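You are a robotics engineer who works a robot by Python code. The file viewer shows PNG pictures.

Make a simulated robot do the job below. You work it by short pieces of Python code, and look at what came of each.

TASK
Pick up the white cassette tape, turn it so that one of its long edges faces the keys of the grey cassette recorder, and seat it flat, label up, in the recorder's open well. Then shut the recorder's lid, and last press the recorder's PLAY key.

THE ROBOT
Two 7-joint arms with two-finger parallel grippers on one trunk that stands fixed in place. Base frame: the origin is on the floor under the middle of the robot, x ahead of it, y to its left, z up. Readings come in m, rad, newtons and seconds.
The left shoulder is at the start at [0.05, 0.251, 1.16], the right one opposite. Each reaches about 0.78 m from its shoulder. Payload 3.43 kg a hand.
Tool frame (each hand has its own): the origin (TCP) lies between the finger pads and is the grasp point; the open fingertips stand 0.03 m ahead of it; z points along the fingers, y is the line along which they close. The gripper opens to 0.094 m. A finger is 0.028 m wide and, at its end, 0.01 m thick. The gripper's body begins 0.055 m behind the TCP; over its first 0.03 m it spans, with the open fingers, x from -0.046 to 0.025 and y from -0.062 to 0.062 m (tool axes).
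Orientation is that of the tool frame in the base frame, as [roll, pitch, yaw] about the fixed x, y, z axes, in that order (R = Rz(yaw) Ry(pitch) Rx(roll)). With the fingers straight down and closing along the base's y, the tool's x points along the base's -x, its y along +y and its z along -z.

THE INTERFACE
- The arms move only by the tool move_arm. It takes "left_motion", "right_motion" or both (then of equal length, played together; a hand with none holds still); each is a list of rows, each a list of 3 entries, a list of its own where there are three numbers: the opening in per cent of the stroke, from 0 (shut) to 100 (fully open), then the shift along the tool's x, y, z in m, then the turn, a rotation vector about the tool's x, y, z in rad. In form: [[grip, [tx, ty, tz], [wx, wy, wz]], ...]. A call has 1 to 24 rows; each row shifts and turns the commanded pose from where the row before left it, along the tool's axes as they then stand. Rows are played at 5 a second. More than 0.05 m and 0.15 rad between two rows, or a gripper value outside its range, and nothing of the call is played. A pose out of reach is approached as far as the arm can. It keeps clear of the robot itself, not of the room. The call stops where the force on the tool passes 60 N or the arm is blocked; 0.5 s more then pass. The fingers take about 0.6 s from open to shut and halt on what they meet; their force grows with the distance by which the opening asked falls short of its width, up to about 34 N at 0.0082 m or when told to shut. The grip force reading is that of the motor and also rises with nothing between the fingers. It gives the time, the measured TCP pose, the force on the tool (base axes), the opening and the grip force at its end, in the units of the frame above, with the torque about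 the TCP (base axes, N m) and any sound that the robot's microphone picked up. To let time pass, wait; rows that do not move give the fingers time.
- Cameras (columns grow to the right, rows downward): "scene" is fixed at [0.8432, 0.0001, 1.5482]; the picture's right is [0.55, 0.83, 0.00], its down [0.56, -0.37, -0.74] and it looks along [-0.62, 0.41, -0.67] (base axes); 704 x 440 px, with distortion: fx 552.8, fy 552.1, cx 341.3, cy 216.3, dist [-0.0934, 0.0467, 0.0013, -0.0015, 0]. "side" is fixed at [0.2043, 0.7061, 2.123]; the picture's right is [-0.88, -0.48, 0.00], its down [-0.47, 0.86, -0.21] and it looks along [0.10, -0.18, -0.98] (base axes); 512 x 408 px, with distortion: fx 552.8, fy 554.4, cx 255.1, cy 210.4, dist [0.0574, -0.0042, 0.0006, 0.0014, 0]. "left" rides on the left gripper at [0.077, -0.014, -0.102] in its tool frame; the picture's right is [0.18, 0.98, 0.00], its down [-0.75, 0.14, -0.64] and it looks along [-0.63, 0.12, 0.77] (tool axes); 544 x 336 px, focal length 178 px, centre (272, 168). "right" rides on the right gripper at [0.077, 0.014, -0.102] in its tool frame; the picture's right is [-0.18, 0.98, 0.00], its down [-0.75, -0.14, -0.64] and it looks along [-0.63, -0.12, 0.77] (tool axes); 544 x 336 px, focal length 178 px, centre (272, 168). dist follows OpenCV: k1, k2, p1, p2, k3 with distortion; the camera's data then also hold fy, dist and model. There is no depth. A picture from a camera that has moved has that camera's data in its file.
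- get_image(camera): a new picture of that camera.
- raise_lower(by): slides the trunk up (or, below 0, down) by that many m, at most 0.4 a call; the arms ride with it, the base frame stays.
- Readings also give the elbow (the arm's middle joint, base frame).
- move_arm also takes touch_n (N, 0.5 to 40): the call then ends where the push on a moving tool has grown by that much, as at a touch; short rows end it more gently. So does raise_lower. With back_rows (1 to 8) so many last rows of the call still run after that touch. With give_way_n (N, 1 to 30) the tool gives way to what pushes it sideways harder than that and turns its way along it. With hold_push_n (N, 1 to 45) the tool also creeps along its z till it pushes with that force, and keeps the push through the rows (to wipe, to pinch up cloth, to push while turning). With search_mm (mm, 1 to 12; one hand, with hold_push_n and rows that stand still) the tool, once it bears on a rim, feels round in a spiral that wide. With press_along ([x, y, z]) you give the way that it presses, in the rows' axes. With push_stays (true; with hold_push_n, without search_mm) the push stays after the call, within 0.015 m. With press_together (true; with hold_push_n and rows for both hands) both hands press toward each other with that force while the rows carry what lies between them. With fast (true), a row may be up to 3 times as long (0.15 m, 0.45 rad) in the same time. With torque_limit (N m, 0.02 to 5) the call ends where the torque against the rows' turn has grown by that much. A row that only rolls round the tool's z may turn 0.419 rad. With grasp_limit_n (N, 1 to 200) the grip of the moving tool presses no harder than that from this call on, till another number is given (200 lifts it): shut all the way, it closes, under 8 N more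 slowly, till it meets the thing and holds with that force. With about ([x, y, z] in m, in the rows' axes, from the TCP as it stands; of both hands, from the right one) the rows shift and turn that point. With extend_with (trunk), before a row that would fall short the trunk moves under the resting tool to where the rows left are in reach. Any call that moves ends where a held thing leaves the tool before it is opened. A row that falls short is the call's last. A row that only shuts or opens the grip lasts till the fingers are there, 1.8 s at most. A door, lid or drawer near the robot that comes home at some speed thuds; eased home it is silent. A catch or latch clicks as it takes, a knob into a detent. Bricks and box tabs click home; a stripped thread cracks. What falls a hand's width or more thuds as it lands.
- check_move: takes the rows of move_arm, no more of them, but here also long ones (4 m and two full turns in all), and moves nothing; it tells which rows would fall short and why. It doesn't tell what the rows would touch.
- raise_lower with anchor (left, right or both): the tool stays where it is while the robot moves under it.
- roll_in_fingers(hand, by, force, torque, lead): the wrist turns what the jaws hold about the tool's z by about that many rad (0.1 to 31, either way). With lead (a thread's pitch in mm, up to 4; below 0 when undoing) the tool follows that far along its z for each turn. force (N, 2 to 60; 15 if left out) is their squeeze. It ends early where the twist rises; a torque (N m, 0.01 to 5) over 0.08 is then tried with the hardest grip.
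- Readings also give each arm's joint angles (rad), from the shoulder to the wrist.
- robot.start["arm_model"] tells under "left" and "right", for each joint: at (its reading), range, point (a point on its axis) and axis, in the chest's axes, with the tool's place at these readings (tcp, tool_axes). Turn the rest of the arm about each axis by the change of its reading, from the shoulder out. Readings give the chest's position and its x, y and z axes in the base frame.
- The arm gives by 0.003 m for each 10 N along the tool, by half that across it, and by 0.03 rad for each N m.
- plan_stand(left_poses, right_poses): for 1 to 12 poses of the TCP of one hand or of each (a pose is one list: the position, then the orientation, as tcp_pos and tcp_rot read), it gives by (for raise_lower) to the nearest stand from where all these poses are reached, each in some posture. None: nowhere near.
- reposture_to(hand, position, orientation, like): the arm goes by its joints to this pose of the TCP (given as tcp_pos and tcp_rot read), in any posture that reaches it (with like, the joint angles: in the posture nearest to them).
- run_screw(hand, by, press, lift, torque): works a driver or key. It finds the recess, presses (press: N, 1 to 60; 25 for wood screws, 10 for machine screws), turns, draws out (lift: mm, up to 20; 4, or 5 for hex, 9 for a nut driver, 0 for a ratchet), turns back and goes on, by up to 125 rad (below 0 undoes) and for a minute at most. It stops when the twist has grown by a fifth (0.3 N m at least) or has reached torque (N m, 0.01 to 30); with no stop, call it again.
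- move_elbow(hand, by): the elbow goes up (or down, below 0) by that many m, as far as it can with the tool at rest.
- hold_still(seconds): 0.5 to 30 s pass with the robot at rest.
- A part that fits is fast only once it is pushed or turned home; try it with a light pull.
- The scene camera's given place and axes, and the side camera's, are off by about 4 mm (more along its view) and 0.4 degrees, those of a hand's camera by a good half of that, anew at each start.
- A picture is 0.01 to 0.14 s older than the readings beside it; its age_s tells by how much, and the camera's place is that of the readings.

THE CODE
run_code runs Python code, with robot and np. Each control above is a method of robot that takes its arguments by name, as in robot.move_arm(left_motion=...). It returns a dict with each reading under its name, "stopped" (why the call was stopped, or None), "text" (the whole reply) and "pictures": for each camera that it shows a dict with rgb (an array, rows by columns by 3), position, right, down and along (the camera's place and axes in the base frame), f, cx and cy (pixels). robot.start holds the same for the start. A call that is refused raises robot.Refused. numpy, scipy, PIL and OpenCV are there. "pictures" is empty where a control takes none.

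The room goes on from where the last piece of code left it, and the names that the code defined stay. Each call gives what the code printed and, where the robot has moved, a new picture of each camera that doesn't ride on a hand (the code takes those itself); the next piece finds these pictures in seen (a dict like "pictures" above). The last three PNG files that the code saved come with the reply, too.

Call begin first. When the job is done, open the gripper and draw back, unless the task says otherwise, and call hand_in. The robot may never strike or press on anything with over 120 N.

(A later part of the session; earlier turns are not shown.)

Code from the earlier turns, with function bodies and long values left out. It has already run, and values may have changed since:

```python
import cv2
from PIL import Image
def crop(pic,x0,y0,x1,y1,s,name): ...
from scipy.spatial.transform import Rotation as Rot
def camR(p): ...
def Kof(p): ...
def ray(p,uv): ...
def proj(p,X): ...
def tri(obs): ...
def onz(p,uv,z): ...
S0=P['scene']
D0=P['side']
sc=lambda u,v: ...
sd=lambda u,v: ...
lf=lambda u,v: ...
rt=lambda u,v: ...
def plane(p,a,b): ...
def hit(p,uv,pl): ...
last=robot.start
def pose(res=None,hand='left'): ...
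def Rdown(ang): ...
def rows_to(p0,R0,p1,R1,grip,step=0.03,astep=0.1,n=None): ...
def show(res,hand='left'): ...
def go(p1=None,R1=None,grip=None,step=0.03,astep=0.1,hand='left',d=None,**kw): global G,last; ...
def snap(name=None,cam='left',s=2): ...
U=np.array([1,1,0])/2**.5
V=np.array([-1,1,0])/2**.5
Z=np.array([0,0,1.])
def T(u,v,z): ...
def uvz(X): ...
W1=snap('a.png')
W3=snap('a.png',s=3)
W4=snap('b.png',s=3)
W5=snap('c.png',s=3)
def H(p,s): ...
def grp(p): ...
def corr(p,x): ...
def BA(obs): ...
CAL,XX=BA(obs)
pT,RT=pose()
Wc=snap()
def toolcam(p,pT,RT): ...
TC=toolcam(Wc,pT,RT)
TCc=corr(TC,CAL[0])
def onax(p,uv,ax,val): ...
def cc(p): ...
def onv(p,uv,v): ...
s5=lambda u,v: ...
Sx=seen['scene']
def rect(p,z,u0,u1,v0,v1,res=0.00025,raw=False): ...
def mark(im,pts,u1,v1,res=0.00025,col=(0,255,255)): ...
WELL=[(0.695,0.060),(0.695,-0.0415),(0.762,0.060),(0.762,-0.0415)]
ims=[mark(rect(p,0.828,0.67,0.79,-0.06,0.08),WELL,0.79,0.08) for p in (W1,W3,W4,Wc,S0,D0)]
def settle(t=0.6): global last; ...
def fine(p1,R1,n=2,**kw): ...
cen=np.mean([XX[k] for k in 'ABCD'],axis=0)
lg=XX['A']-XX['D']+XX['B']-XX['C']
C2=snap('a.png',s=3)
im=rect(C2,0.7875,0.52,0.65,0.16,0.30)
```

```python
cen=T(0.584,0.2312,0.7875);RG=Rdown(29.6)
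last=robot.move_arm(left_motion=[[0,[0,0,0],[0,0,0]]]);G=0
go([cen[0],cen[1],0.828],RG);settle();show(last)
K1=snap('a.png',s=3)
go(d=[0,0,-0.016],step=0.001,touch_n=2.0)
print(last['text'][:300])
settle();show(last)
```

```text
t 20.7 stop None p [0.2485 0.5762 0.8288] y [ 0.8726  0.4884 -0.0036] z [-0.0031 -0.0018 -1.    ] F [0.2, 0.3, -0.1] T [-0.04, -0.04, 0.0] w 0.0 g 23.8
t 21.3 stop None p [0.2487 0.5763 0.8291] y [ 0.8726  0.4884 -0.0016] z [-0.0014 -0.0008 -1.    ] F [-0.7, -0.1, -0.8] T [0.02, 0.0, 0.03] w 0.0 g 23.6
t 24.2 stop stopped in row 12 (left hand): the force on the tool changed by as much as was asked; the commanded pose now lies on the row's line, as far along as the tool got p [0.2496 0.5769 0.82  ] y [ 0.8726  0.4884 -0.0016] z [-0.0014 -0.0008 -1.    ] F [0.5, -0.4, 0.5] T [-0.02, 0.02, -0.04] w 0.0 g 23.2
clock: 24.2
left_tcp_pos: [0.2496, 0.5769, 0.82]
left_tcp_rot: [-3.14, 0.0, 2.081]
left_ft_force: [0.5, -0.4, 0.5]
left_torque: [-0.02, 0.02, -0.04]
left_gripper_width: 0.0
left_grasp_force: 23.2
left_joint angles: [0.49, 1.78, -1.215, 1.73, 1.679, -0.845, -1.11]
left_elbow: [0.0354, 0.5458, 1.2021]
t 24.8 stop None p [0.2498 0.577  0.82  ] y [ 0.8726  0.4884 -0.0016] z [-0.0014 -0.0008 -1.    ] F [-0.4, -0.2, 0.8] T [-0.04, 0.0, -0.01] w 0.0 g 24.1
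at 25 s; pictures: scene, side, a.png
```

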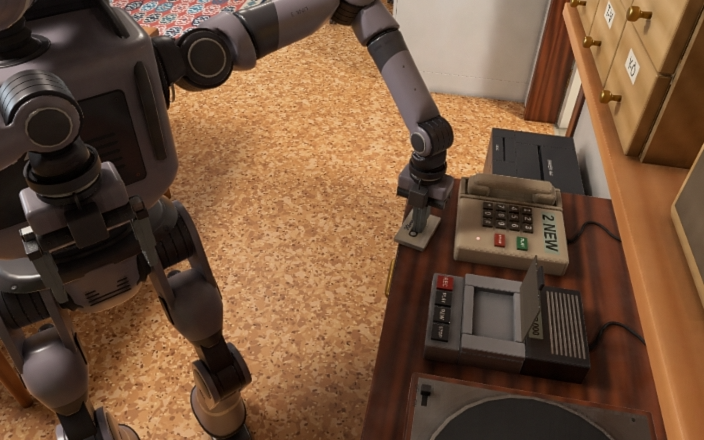

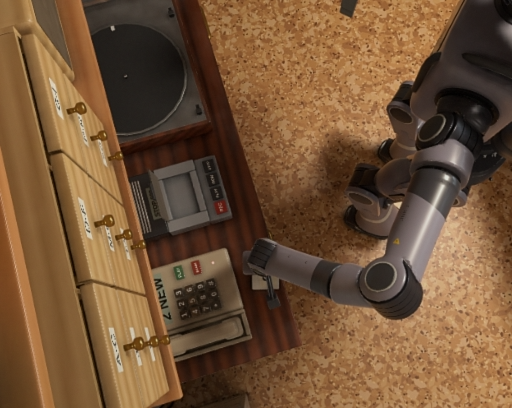

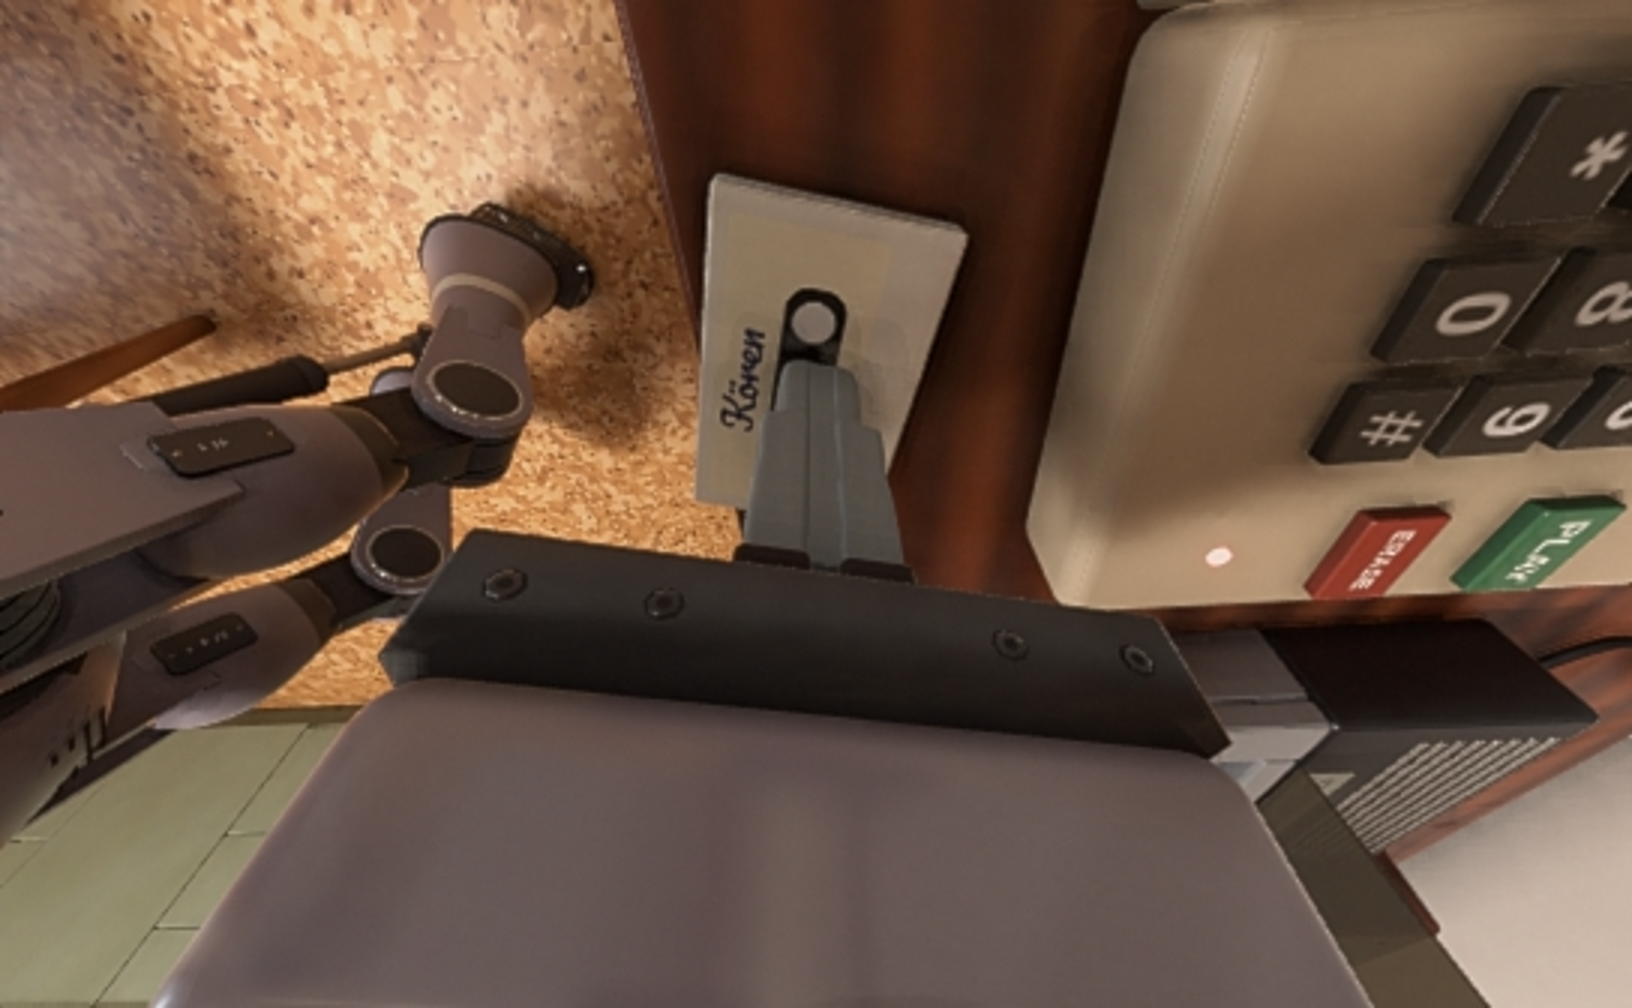

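```python
for i in range(5):
    last=robot.move_arm(left_motion=[[0,[0,0,0.0007],[0,0,0]]]+[[0,[0,0,0],[0,0,0]]]*4,touch_n=6)
    show(last)
    if last['left_ft_force'][2]>3: break
K2=snap('a.png',s=3)
```

```text
t 25.9 stop None p [0.2498 0.577  0.82  ] y [ 0.8726  0.4884 -0.0016] z [-0.0014 -0.0008 -1.    ] F [-0.3, 0.0, -1.3] T [0.0, 0.0, 0.02] w 0.0 g 24.0
t 27.1 stop None p [0.2498 0.577  0.82  ] y [ 0.8726  0.4884 -0.0016] z [-0.0014 -0.0008 -1.    ] F [0.1, -0.3, 1.8] T [-0.04, 0.0, 0.01] w 0.0 g 23.5
t 28.3 stop None p [0.2498 0.577  0.82  ] y [ 0.8717  0.4901 -0.0006] z [ 0.0005 -0.002  -1.    ] F [-0.3, 0.1, 3.7] T [-0.02, -0.03, -0.01] w 0.0 g 24.1
at 28 s; pictures: scene, side, a.png
```

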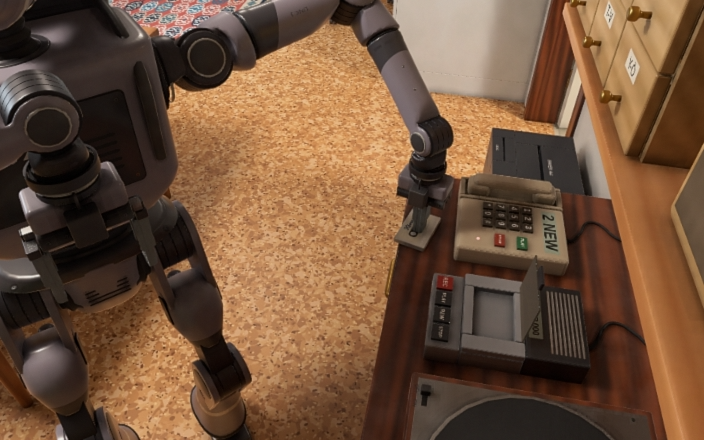

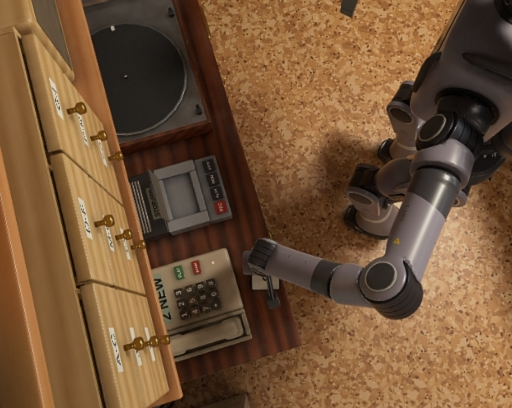

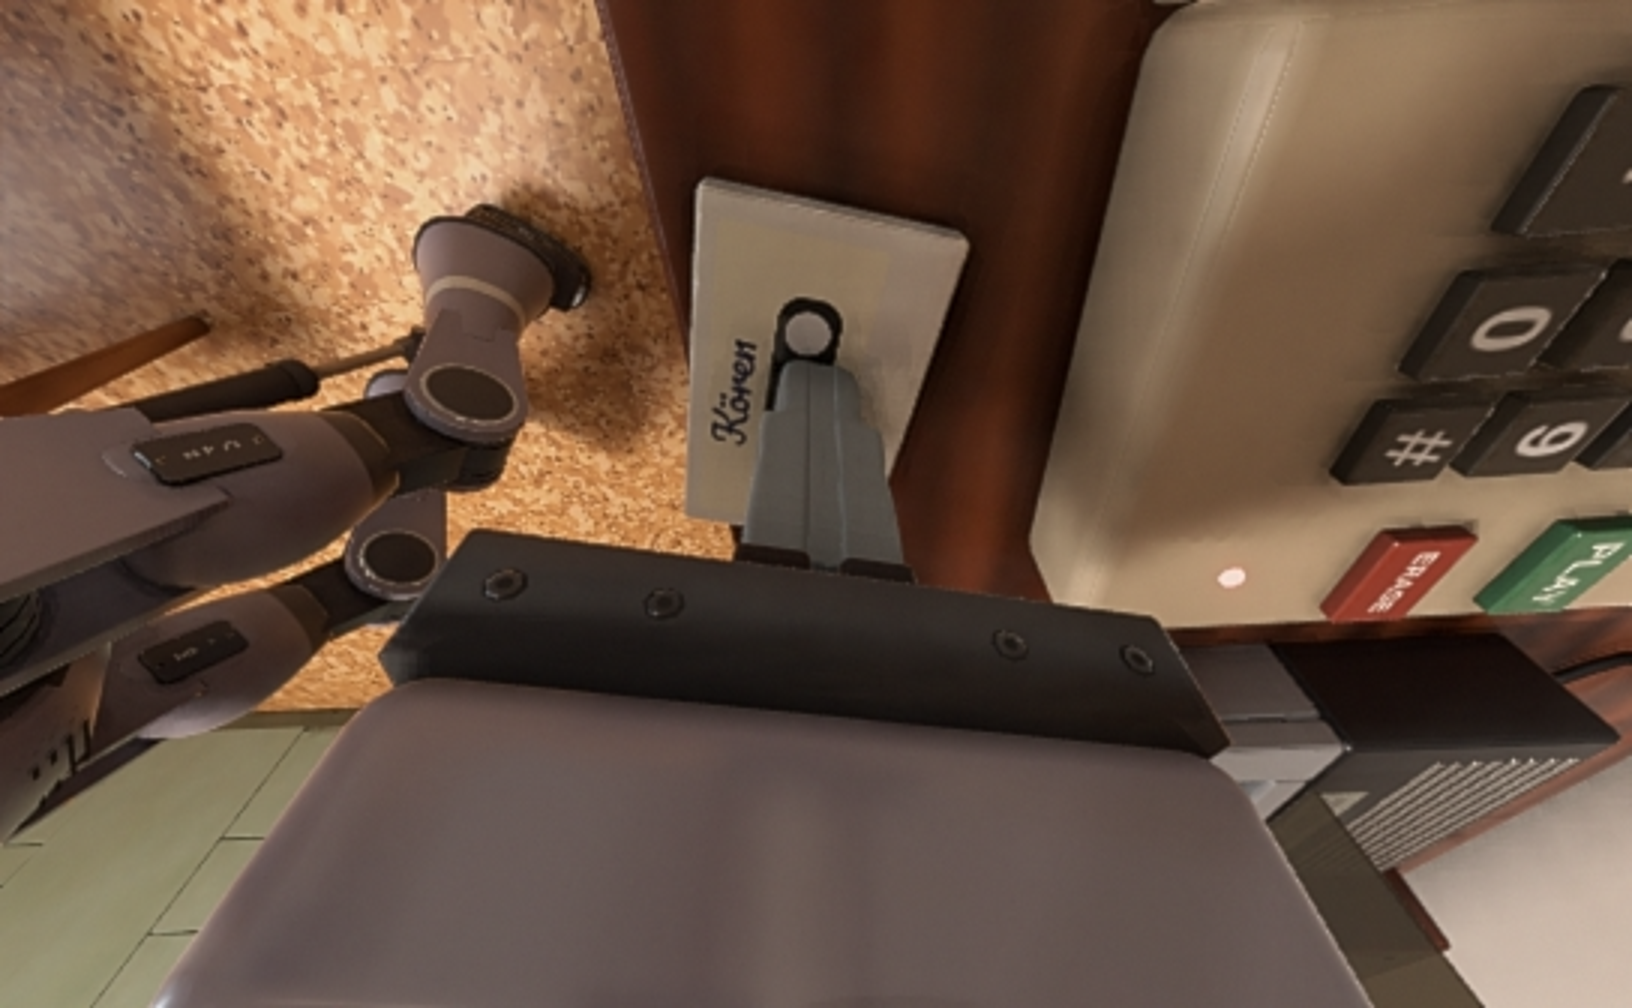

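```python
go(d=[0,0,0.012],step=0.006)
last=robot.move_arm(left_motion=[[84,[0,0,0],[0,0,0]]]);G=84
gp=np.array([cen[0],cen[1],0.826])
fine(gp,RG)
gp[2]=0.8148
go(gp,RG,step=0.002,touch_n=5);settle();show(last)
K3=snap('a.png',s=3)
```

```text
t 29.3 stop None p [0.2498 0.5776 0.8298] y [ 0.8717  0.4901 -0.0026] z [-0.0013 -0.003  -1.    ] F [0.5, 0.1, 0.5] T [-0.01, 0.02, -0.01] w 0.0 g 23.2
t 30.8 stop None p [0.2492 0.5759 0.8271] y [ 0.8667  0.4988 -0.0006] z [-0.     -0.0012 -1.    ] F [0.0, 0.7, 0.3] T [-0.04, 0.03, -0.01] w 0.079 g 0.1
t 32.0 stop None p [0.2502 0.5768 0.8252] y [ 0.8717  0.4901 -0.0026] z [-0.0018 -0.0021 -1.    ] F [0.2, -0.8, -0.2] T [0.01, -0.01, 0.01] w 0.079 g 0.0
t 32.5 stop None p [0.2506 0.5763 0.8255] y [ 0.8717  0.4901 -0.0026] z [-0.0018 -0.0021 -1.    ] F [-0.5, 0.0, 0.2] T [0.01, 0.01, 0.0] w 0.079 g 0.1
t 34.0 stop None p [0.2485 0.576  0.8148] y [0.8672 0.4979 0.0066] z [ 0.0042  0.0059 -1.    ] F [0.7, -0.7, 0.0] T [-0.05, -0.04, -0.01] w 0.079 g 0.1
t 34.6 stop None p [0.2485 0.576  0.8149] y [0.8672 0.4979 0.0066] z [ 0.0042  0.0059 -1.    ] F [0.3, -0.4, 0.6] T [0.03, -0.02, 0.02] w 0.079 g 0.0
at 35 s; pictures: scene, side, a.png
```

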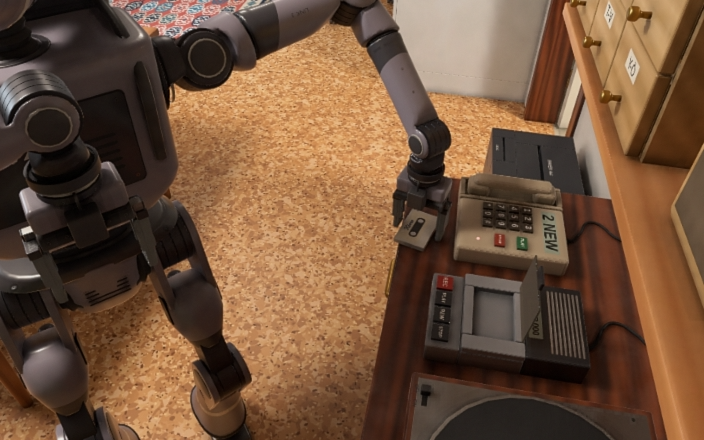

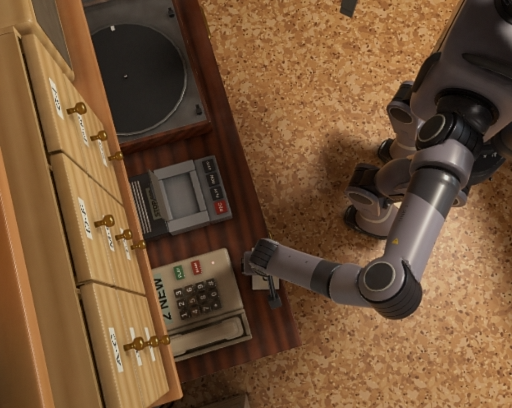

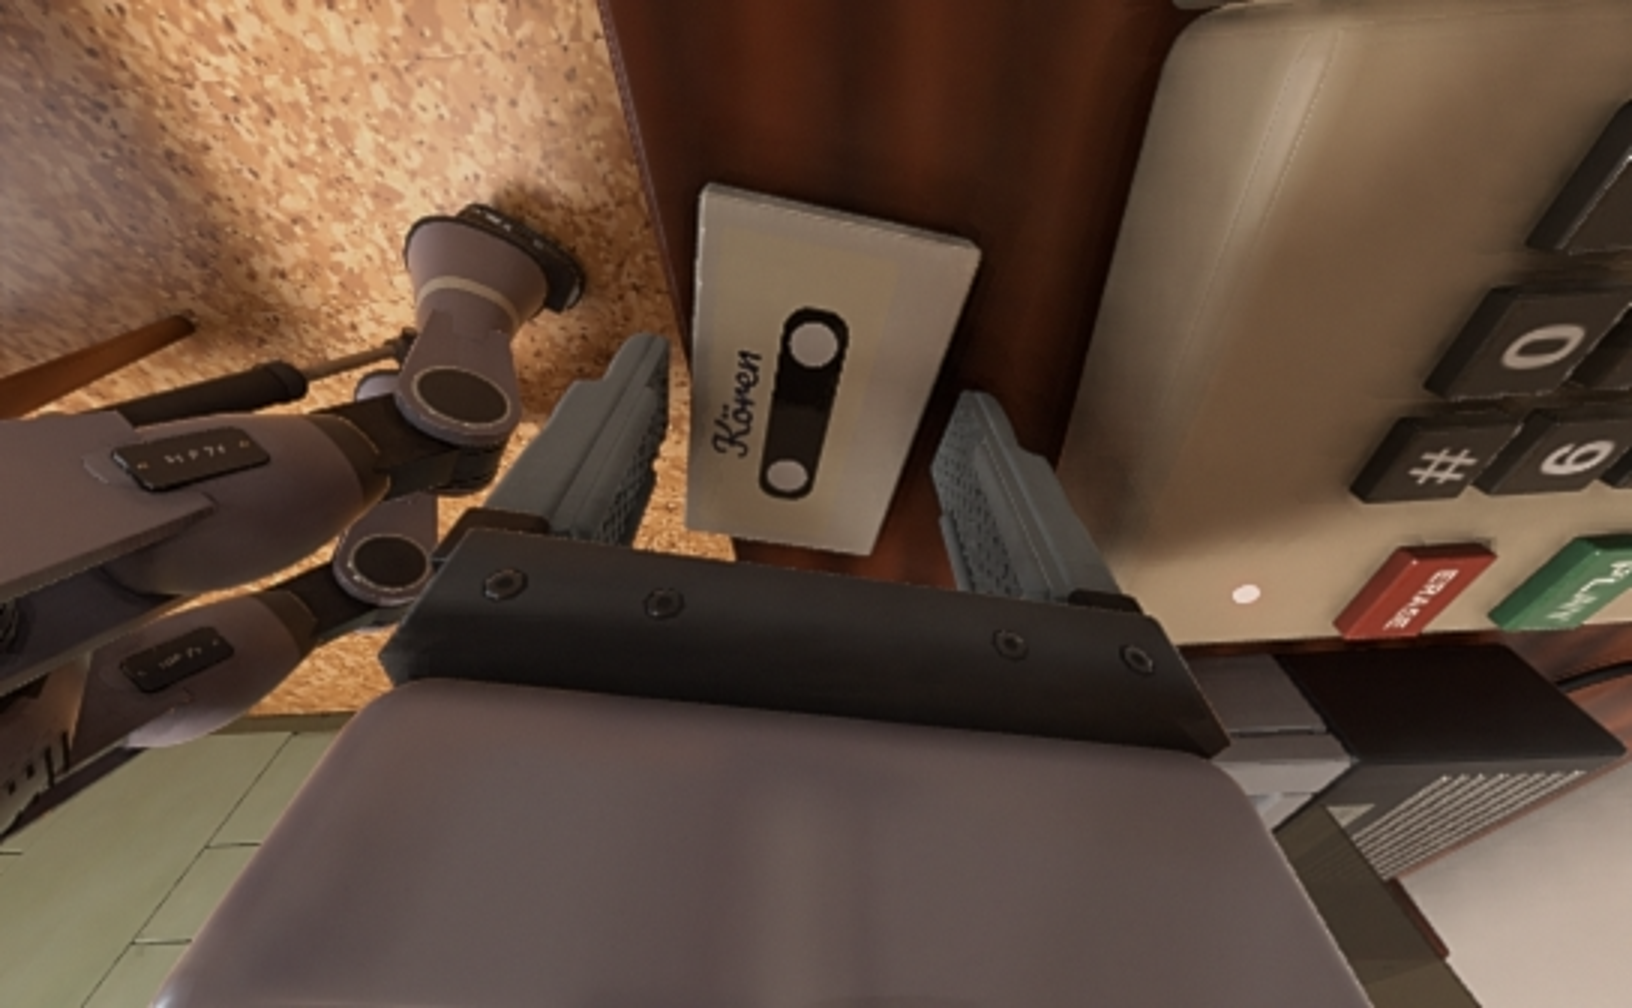

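```python
last=robot.move_arm(left_motion=[[72,[0,0,0],[0,0,0]]]*2)
show(last)
last=robot.move_arm(left_motion=[[0,[0,0,0],[0,0,0]]]*3,grasp_limit_n=12);G=0
settle();show(last)
K4=snap('a.png',s=3)
def hub(p,uv0,r=9):
    g=p['rgb'].astype(float).mean(2);g=cv2.resize(g,None,fx=4,fy=4,interpolation=cv2.INTER_CUBIC)
    x,y=int(uv0[0]*4),int(uv0[1]*4);th=g[y,x]*0.65
    n,lab=cv2.connectedComponents((g>th).astype(np.uint8),connectivity=4);m=lab==lab[y,x];ys,xs=np.nonzero(m)
    return np.array([(xs.mean()+.5)/4,(ys.mean()+.5)/4]),m.sum()/16
for p,a,b in [(K3,(815,343),(786,475)),(K4,(810,343),(782,475)),(C2,(823,299),(798,418))]:
    ha,na=hub(p,np.array(a)/3);hb,nb=hub(p,np.array(b)/3)
    q=[onax(TCc,h,2,0.025) for h in(ha,hb)];print(ha,na,hb,nb,q,np.linalg.norm(q[0]-q[1]))
print(hub(K2,np.array((808,333))/3),hub(K1,np.array((814,321))/3))
```

```text
t 35.6 stop None p [0.2485 0.576  0.815 ] y [0.8672 0.4979 0.0066] z [ 0.0042  0.0059 -1.    ] F [0.0, -0.4, 0.4] T [0.0, -0.06, -0.01] w 0.0679 g 0.0
t 37.8 stop None p [0.2485 0.576  0.8149] y [0.8672 0.4979 0.0066] z [ 0.0042  0.0059 -1.    ] F [-0.4, -0.1, -0.7] T [-0.01, 0.0, -0.01] w 0.0634 g 9.9
[271.2396 114.874 ] 180.625 [262.426  158.5152] 104.4375 [array([ 0.0196, -0.0039,  0.025 ]), array([-0.0222, -0.0041,  0.025 ])] 0.04177082083647731
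[273.4466 114.8156] 179.1875 [264.7752 158.6326] 104.75 [array([ 0.02  , -0.0023,  0.025 ]), array([-0.0219, -0.002 ,  0.025 ])] 0.041858056419013835
[274.7959 100.0233] 130.6875 [266.6602 139.5645] 85.1875 [array([ 0.0309, -0.0035,  0.025 ]), array([-0.0021, -0.0037,  0.025 ])] 0.03307305584377023
(array([269.2378, 111.2124]), np.float64(169.125)) (array([271.278 , 107.6295]), np.float64(154.0625))
at 38 s; pictures: scene, side, a.png
```

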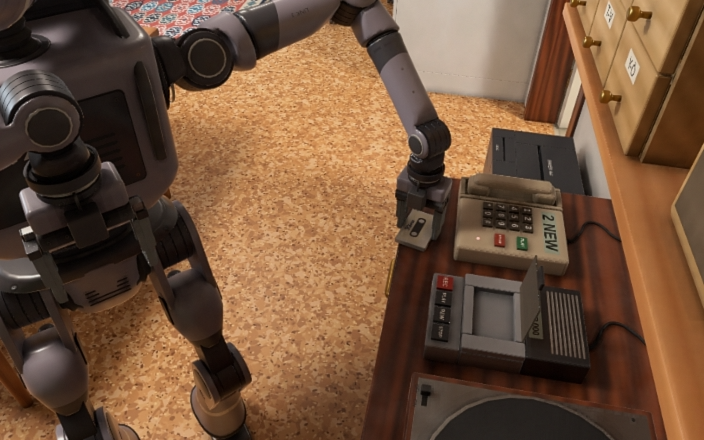

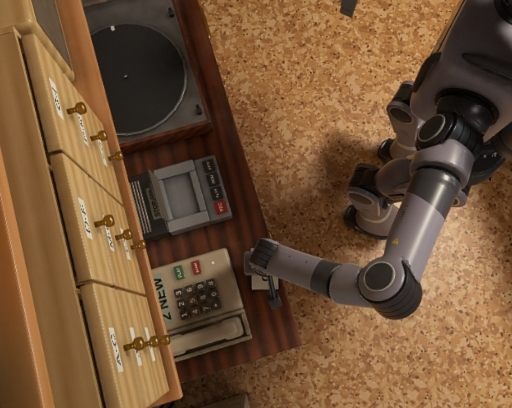

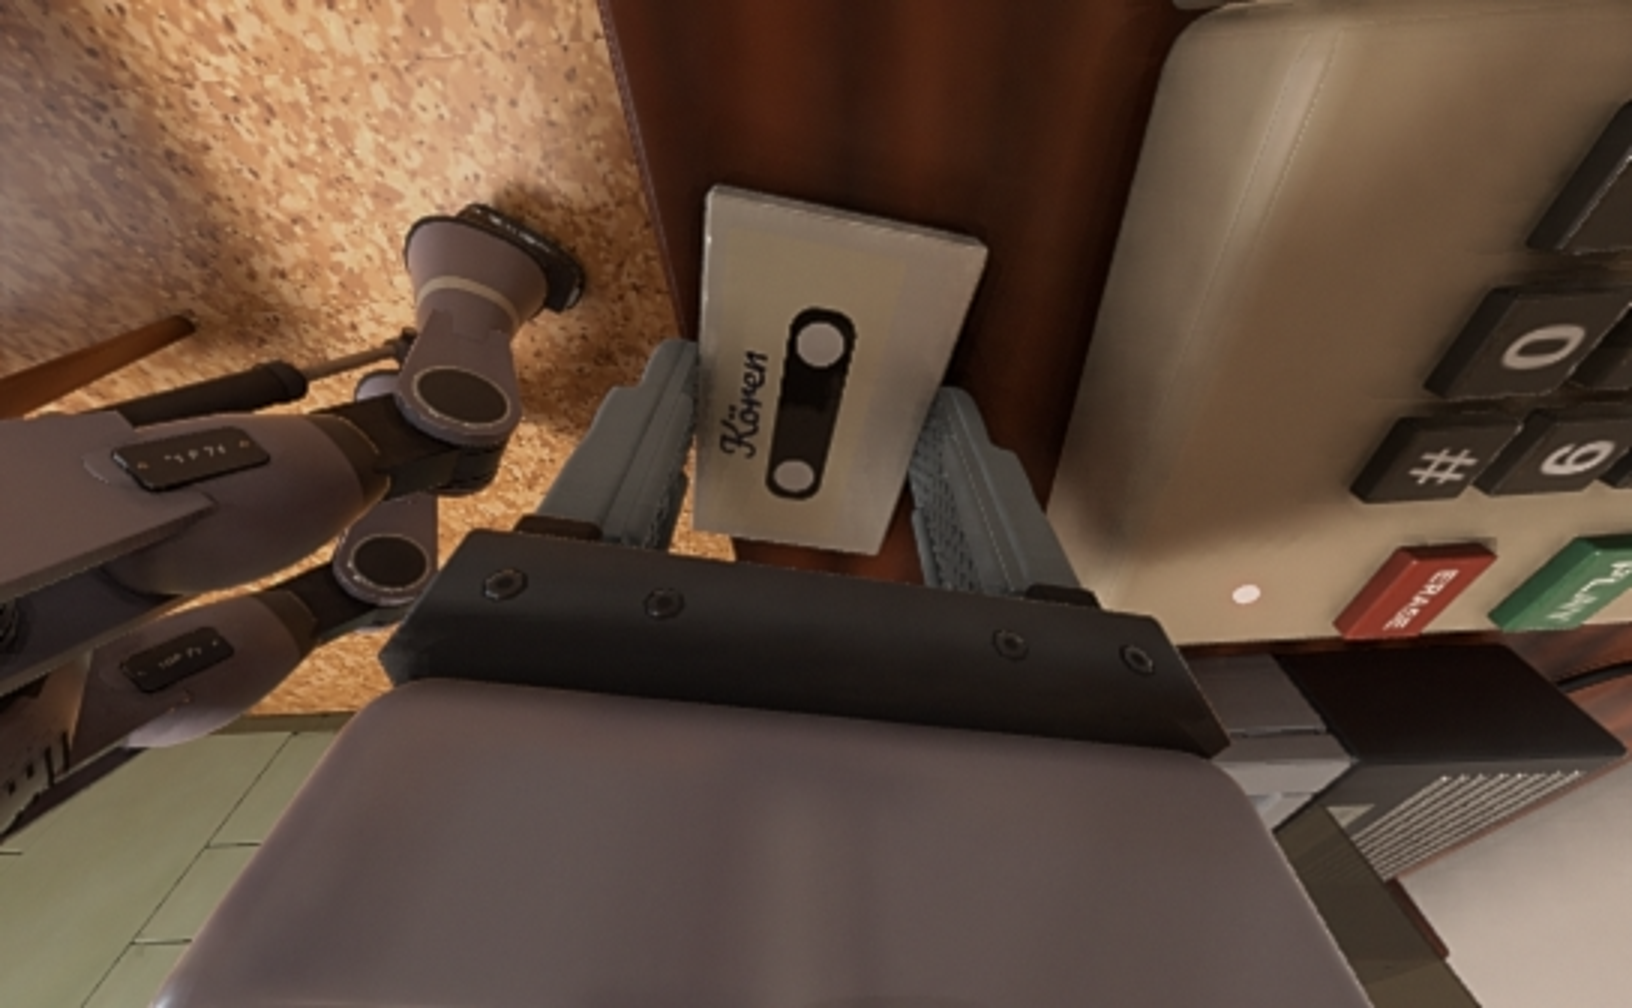

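```python
go(d=[0,0,0.015],step=0.003);settle()
K5=snap()
print(hub(K5,(273.4,114.8)),hub(K5,(264.8,158.6)))
go(d=[0,0,0.07],step=0.014);settle()
K6=snap('a.png',s=2)
print(hub(K6,(273.4,114.8)),hub(K6,(264.8,158.6)))
```

```text
t 39.5 stop None p [0.249  0.5764 0.8308] y [0.8672 0.4979 0.0066] z [ 0.0052  0.0041 -1.    ] F [0.3, -0.5, -0.5] T [0.03, 0.03, 0.01] w 0.0634 g 10.0
(array([273.4485, 114.8084]), np.float64(178.4375)) (array([264.7783, 158.65  ]), np.float64(105.0))
t 41.6 stop None p [0.2488 0.576  0.9012] y [0.8672 0.4979 0.0066] z [ 0.0042  0.0059 -1.    ] F [1.0, -0.4, -0.6] T [0.01, 0.01, 0.0] w 0.0634 g 9.6
(array([273.4545, 114.8031]), np.float64(178.3125)) (array([264.7713, 158.6632]), np.float64(105.5))
at 42 s; pictures: scene, side, a.png
```

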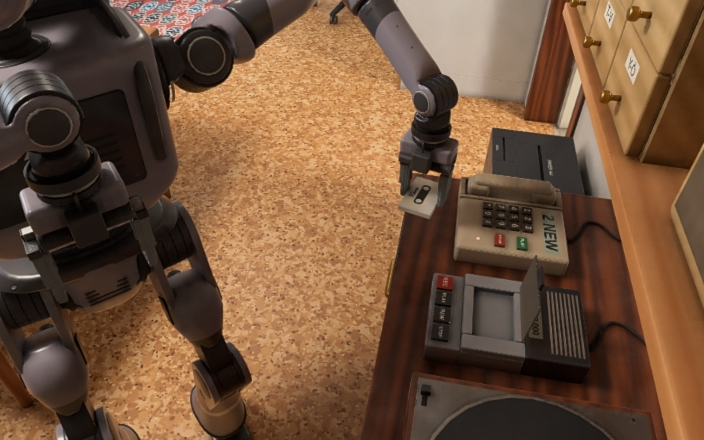

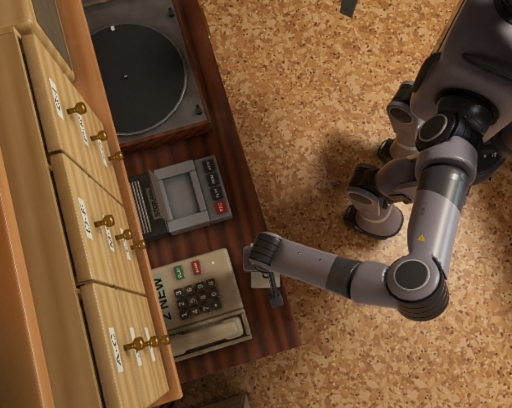

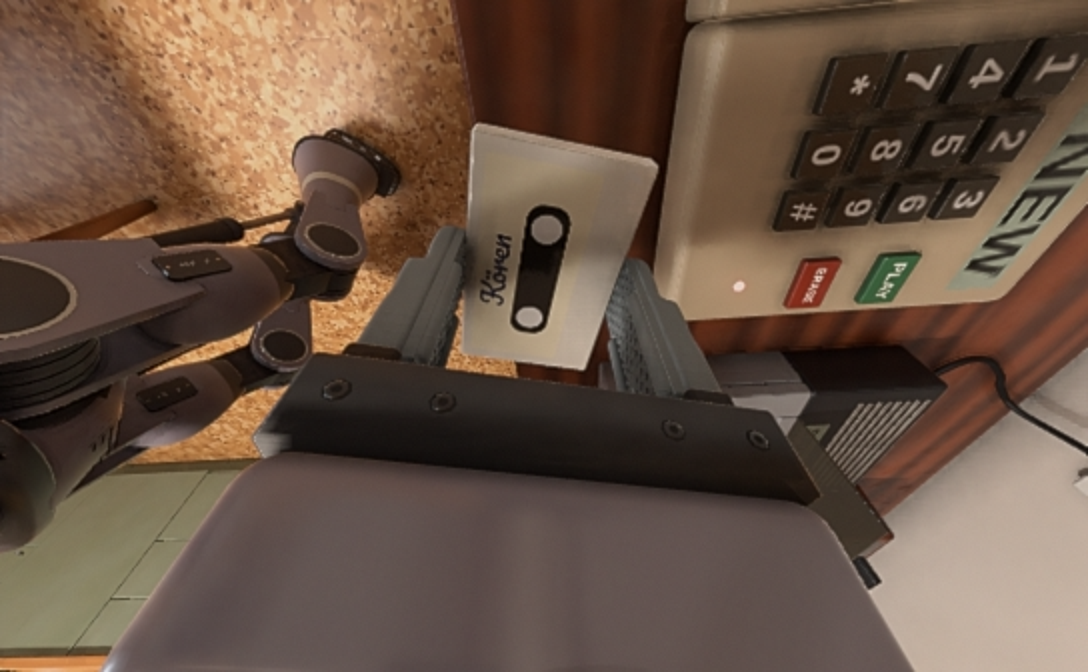

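```python
def Rtilt(th):
    t=np.radians(th);y=np.cos(t)*U+np.sin(t)*Z;z=np.sin(t)*U-np.cos(t)*Z;return np.column_stack([np.cross(y,z),y,z])
go(T(0.62,0.12,0.915),Rdown(45),step=0.02,astep=0.05)
go(T(0.69,0.01,0.905),Rtilt(10),step=0.02,astep=0.04)
go(T(0.718,0.01,0.888),Rtilt(10),step=0.006);settle();show(last);print(uvz(pose()[0]))
M1=snap('a.png',s=3)
print(hub(M1,(273.4,114.8)),hub(M1,(264.8,158.6)))
```

```text
t 43.8 stop None p [0.3527 0.5252 0.913 ] y [ 0.7087  0.7055 -0.0036] z [-0.0025 -0.0025 -1.    ] F [0.2, -0.3, 0.3] T [0.0, -0.02, 0.04] w 0.0634 g 9.8
t 45.6 stop None p [0.4837 0.4924 0.9059] y [0.6981 0.6956 0.1698] z [ 0.1217  0.1184 -0.9855] F [-0.6, 0.3, -0.4] T [0.04, -0.01, -0.01] w 0.0634 g 9.7
t 47.3 stop None p [0.4971 0.5141 0.8885] y [0.6973 0.6945 0.1776] z [ 0.1266  0.1246 -0.9841] F [0.1, 0.1, 0.4] T [0.0, 0.02, -0.01] w 0.0634 g 10.0
t 47.9 stop None p [0.4972 0.5141 0.8882] y [0.6956 0.6953 0.1806] z [ 0.1277  0.1277 -0.9836] F [0.2, -0.1, -1.6] T [-0.01, 0.03, -0.01] w 0.0634 g 9.4
[0.7151 0.012  0.8882]
(array([273.4398, 114.7437]), np.float64(178.4375)) (array([264.6828, 158.7948]), np.float64(103.8125))
at 48 s; pictures: scene, side, a.png
```

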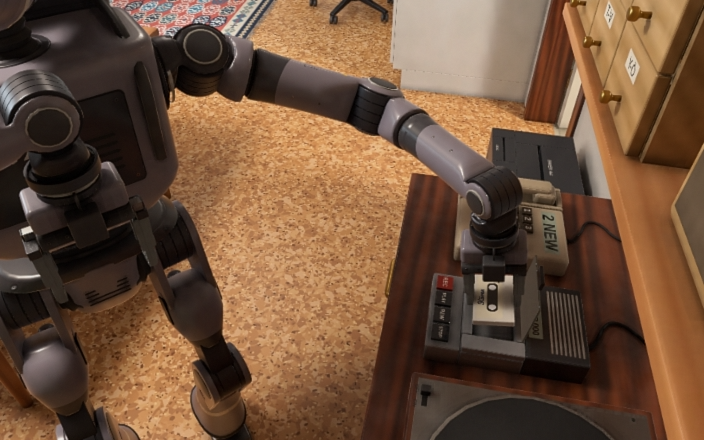

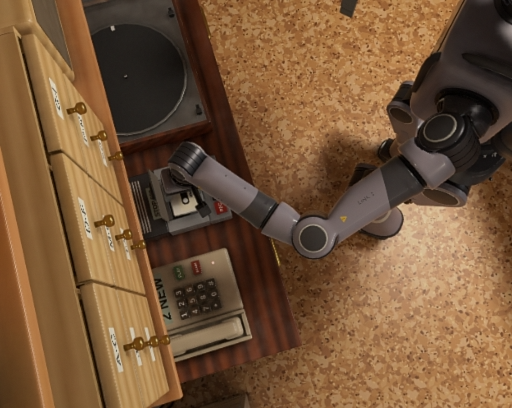

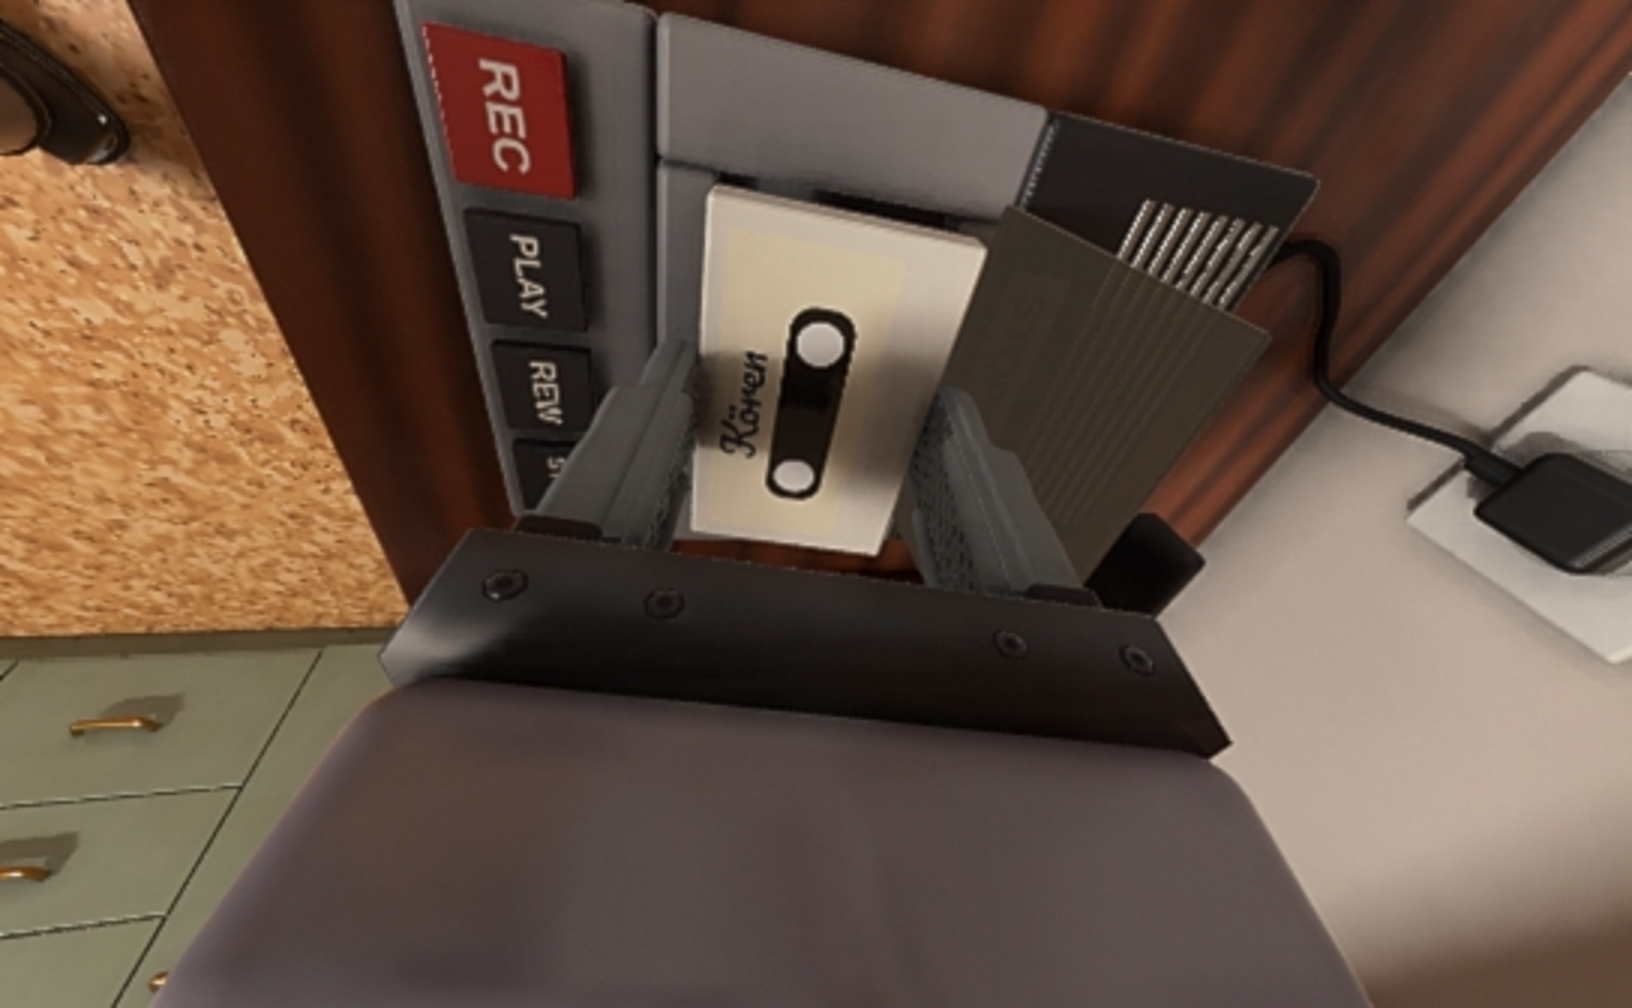

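```python
def casscorners():
    out={}
    for nm,uv,z in [('topA',(707,197),.025),('topB',(987,254),.025),('topD',(692,528),.025),('topC',(879,554),.025),('botA',(717,185),.037),('botB',(978,237),.037)]:
        out[nm]=onax(TCc,np.array(uv)/3,2,z)
    return out
CC=casscorners();p,R=pose()
for k,v in CC.items(): print(k,v,uvz(p+R@v))
print('FL',uvz(onz(cc(M1),np.array((722,174))/3,0.8285)),'FLo',uvz(onz(cc(M1),np.array((657,158))/3,0.8285)))
for k,uv in [('REC',(503,117)),('PLAY',(529,276)),('REW',(545,392))]: print(k,uvz(onz(cc(M1),np.array(uv)/3,0.825)),uvz(XX[k]))
im=rect(M1,0.8285,0.62,0.79,-0.06,0.10,res=0.0002);mark(im,[(0.696,0.0605),(0.696,-0.0425),(0.763,0.0605),(0.763,-0.0425)],0.79,0.10,0.0002)
Image.fromarray(im).save('a.png')
crop(M1,200,40,360,200,7,'b.png')
crop(seen['scene'],440,250,570,360,8,'c.png')
```

```text
topA [ 0.0474 -0.0324  0.025 ] [0.6878 0.0593 0.8578]
topB [0.048  0.0305 0.025 ] [0.7497 0.06   0.8691]
topD [-0.0492 -0.0313  0.025 ] [ 0.6888 -0.0372  0.858 ]
topC [-0.049   0.0317  0.025 ] [ 0.7508 -0.037   0.8693]
botA [ 0.0478 -0.032   0.037 ] [0.6903 0.0598 0.846 ]
botB [0.0489 0.031  0.037 ] [0.7523 0.0608 0.8574]
FL [0.6953 0.0613 0.8285] FLo [0.6796 0.0621 0.8285]
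REC [0.6456 0.0639 0.825 ] [0.6458 0.0627 0.8251]
PLAY [0.6463 0.0285 0.825 ] [0.6455 0.0271 0.8249]
REW [ 0.6461 -0.007   0.825 ] [ 0.6455 -0.0088  0.8247]
at 48 s; pictures: a.png, b.png, c.png
```

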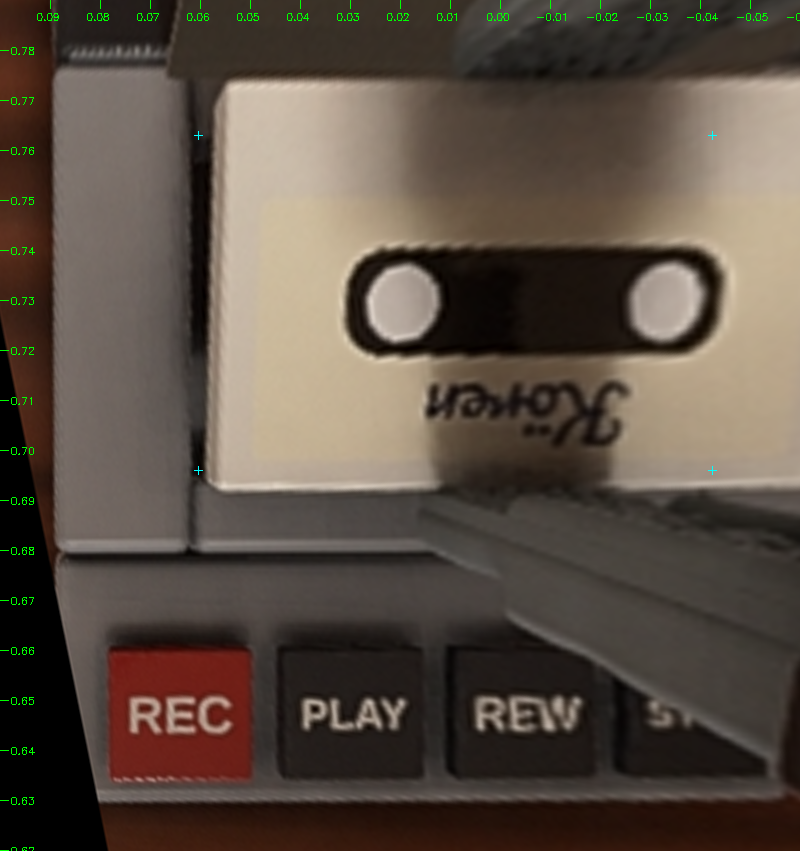

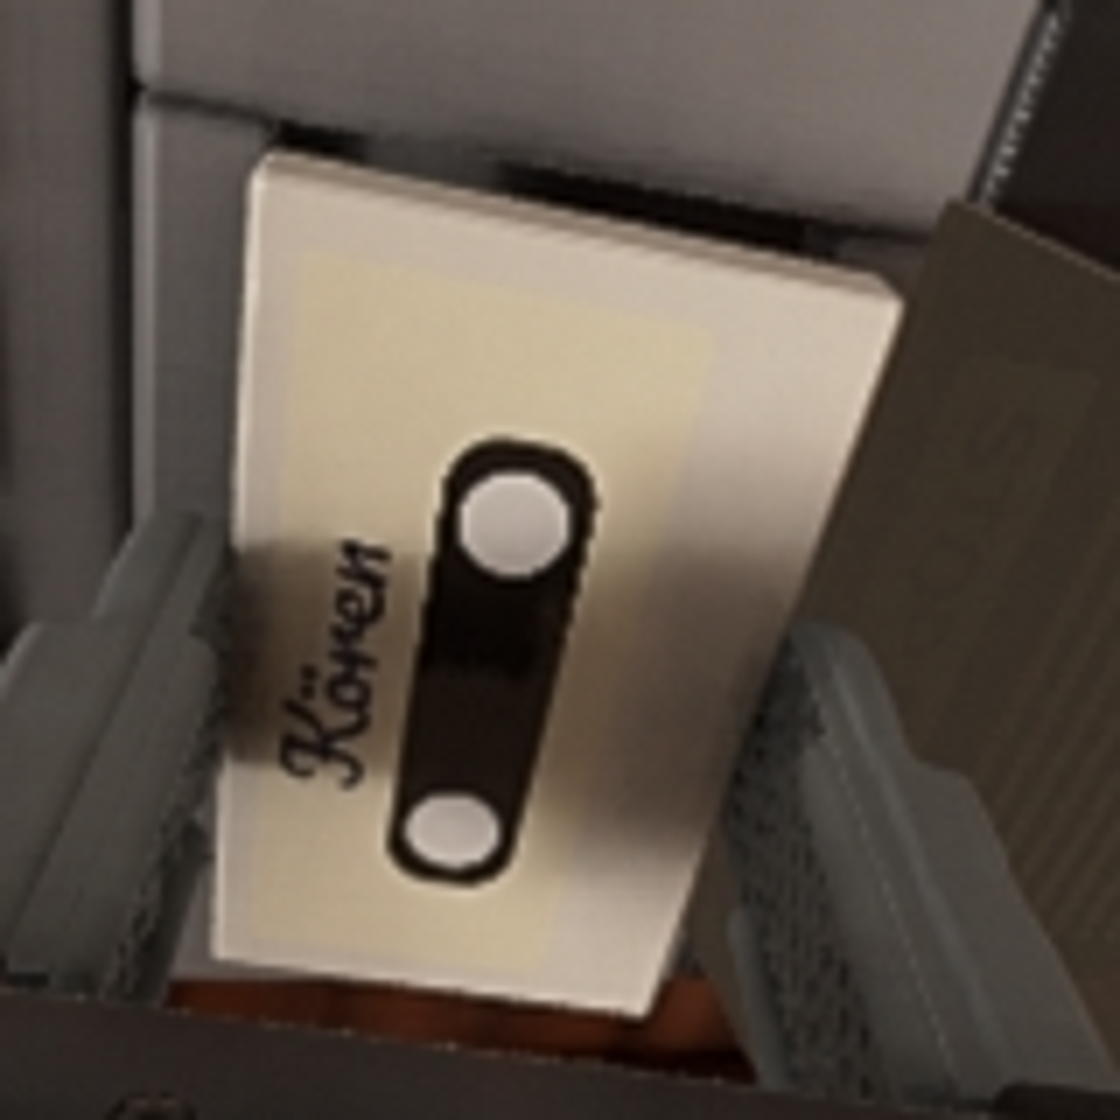

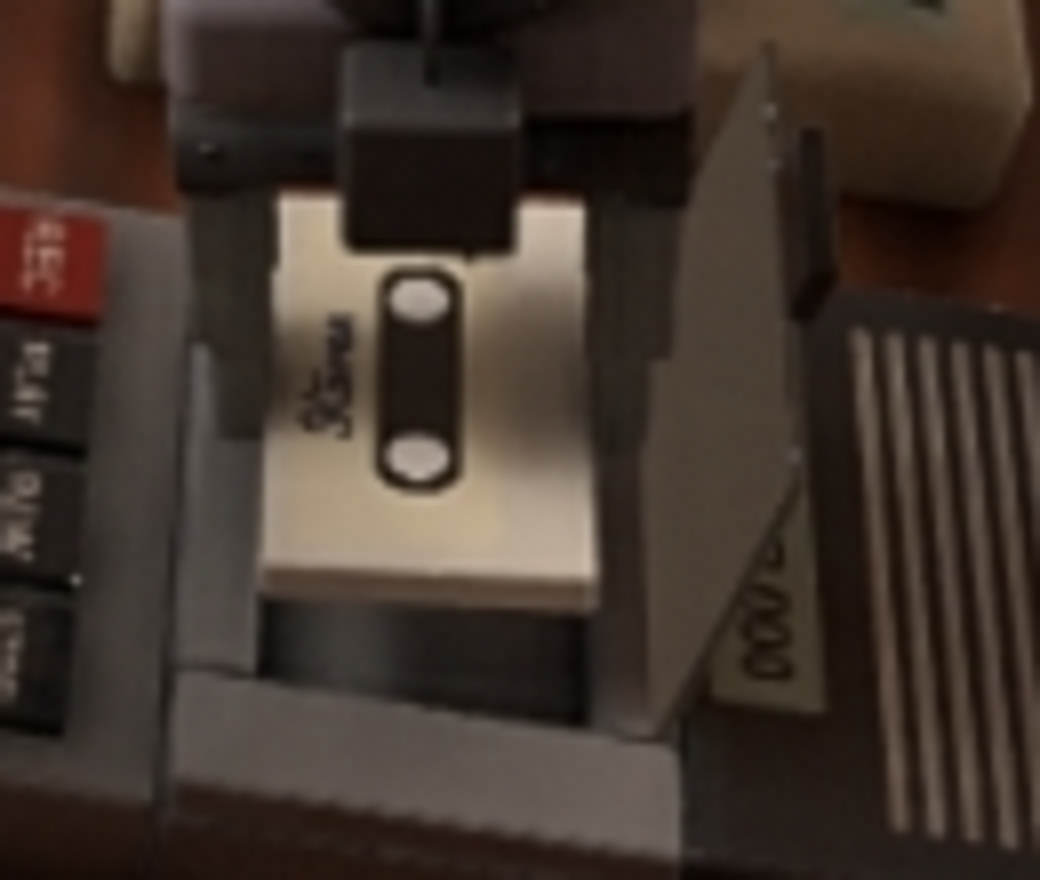

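```python
def rel(du=0,dv=0,dz=0,yaw=0,tilt=0,n=4,grip=None,still=2,**kw):
    global last,G
    if grip is not None: G=grip
    p,R=pose()
    R1=Rot.from_rotvec(Z*np.radians(yaw)-V*np.radians(tilt)).as_matrix()@R
    rows=rows_to(p,R,p+T(du,dv,dz),R1,G,n=n)+[[G,[0,0,0],[0,0,0]]]*still
    last=robot.move_arm(left_motion=rows,**kw);show(last);print('uvz',uvz(pose()[0]));return last
def check(M):
    p,R=pose()
    for k in('botA','botB','topD'): print(k,uvz(p+R@CC[k]))
    im=rect(M,0.8285,0.62,0.79,-0.06,0.10,res=0.0002);mark(im,[(0.696,0.0605),(0.696,-0.0425),(0.763,0.0605),(0.763,-0.0425)],0.79,0.10,0.0002)
    Image.fromarray(im).save('a.png')
    crop(M,200,40,360,200,7,'b.png')
    crop(snap(cam='scene'),440,250,570,360,8,'c.png')
    print(hub(M,(273.4,114.8)),hub(M,(264.8,158.6)))
rel(du=0.007,dv=-0.0008,dz=-0.011,yaw=-0.3,n=6,touch_n=4);settle()
M2=snap();check(M2)
```

```text
t 49.6 stop None p [0.5031 0.5197 0.876 ] y [0.6956 0.6953 0.1806] z [ 0.1277  0.1277 -0.9836] F [0.2, -0.8, -0.3] T [0.01, 0.01, -0.04] w 0.0634 g 9.5
uvz [0.7232 0.0117 0.876 ]
botA [0.6984 0.0596 0.8339]
botB [0.7603 0.0607 0.8453]
topD [ 0.6969 -0.0374  0.8459]
(array([273.4359, 114.7529]), np.float64(178.3125)) (array([264.6783, 158.7842]), np.float64(104.0625))
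at 50 s; pictures: scene, side, a.png, b.png, c.png
```

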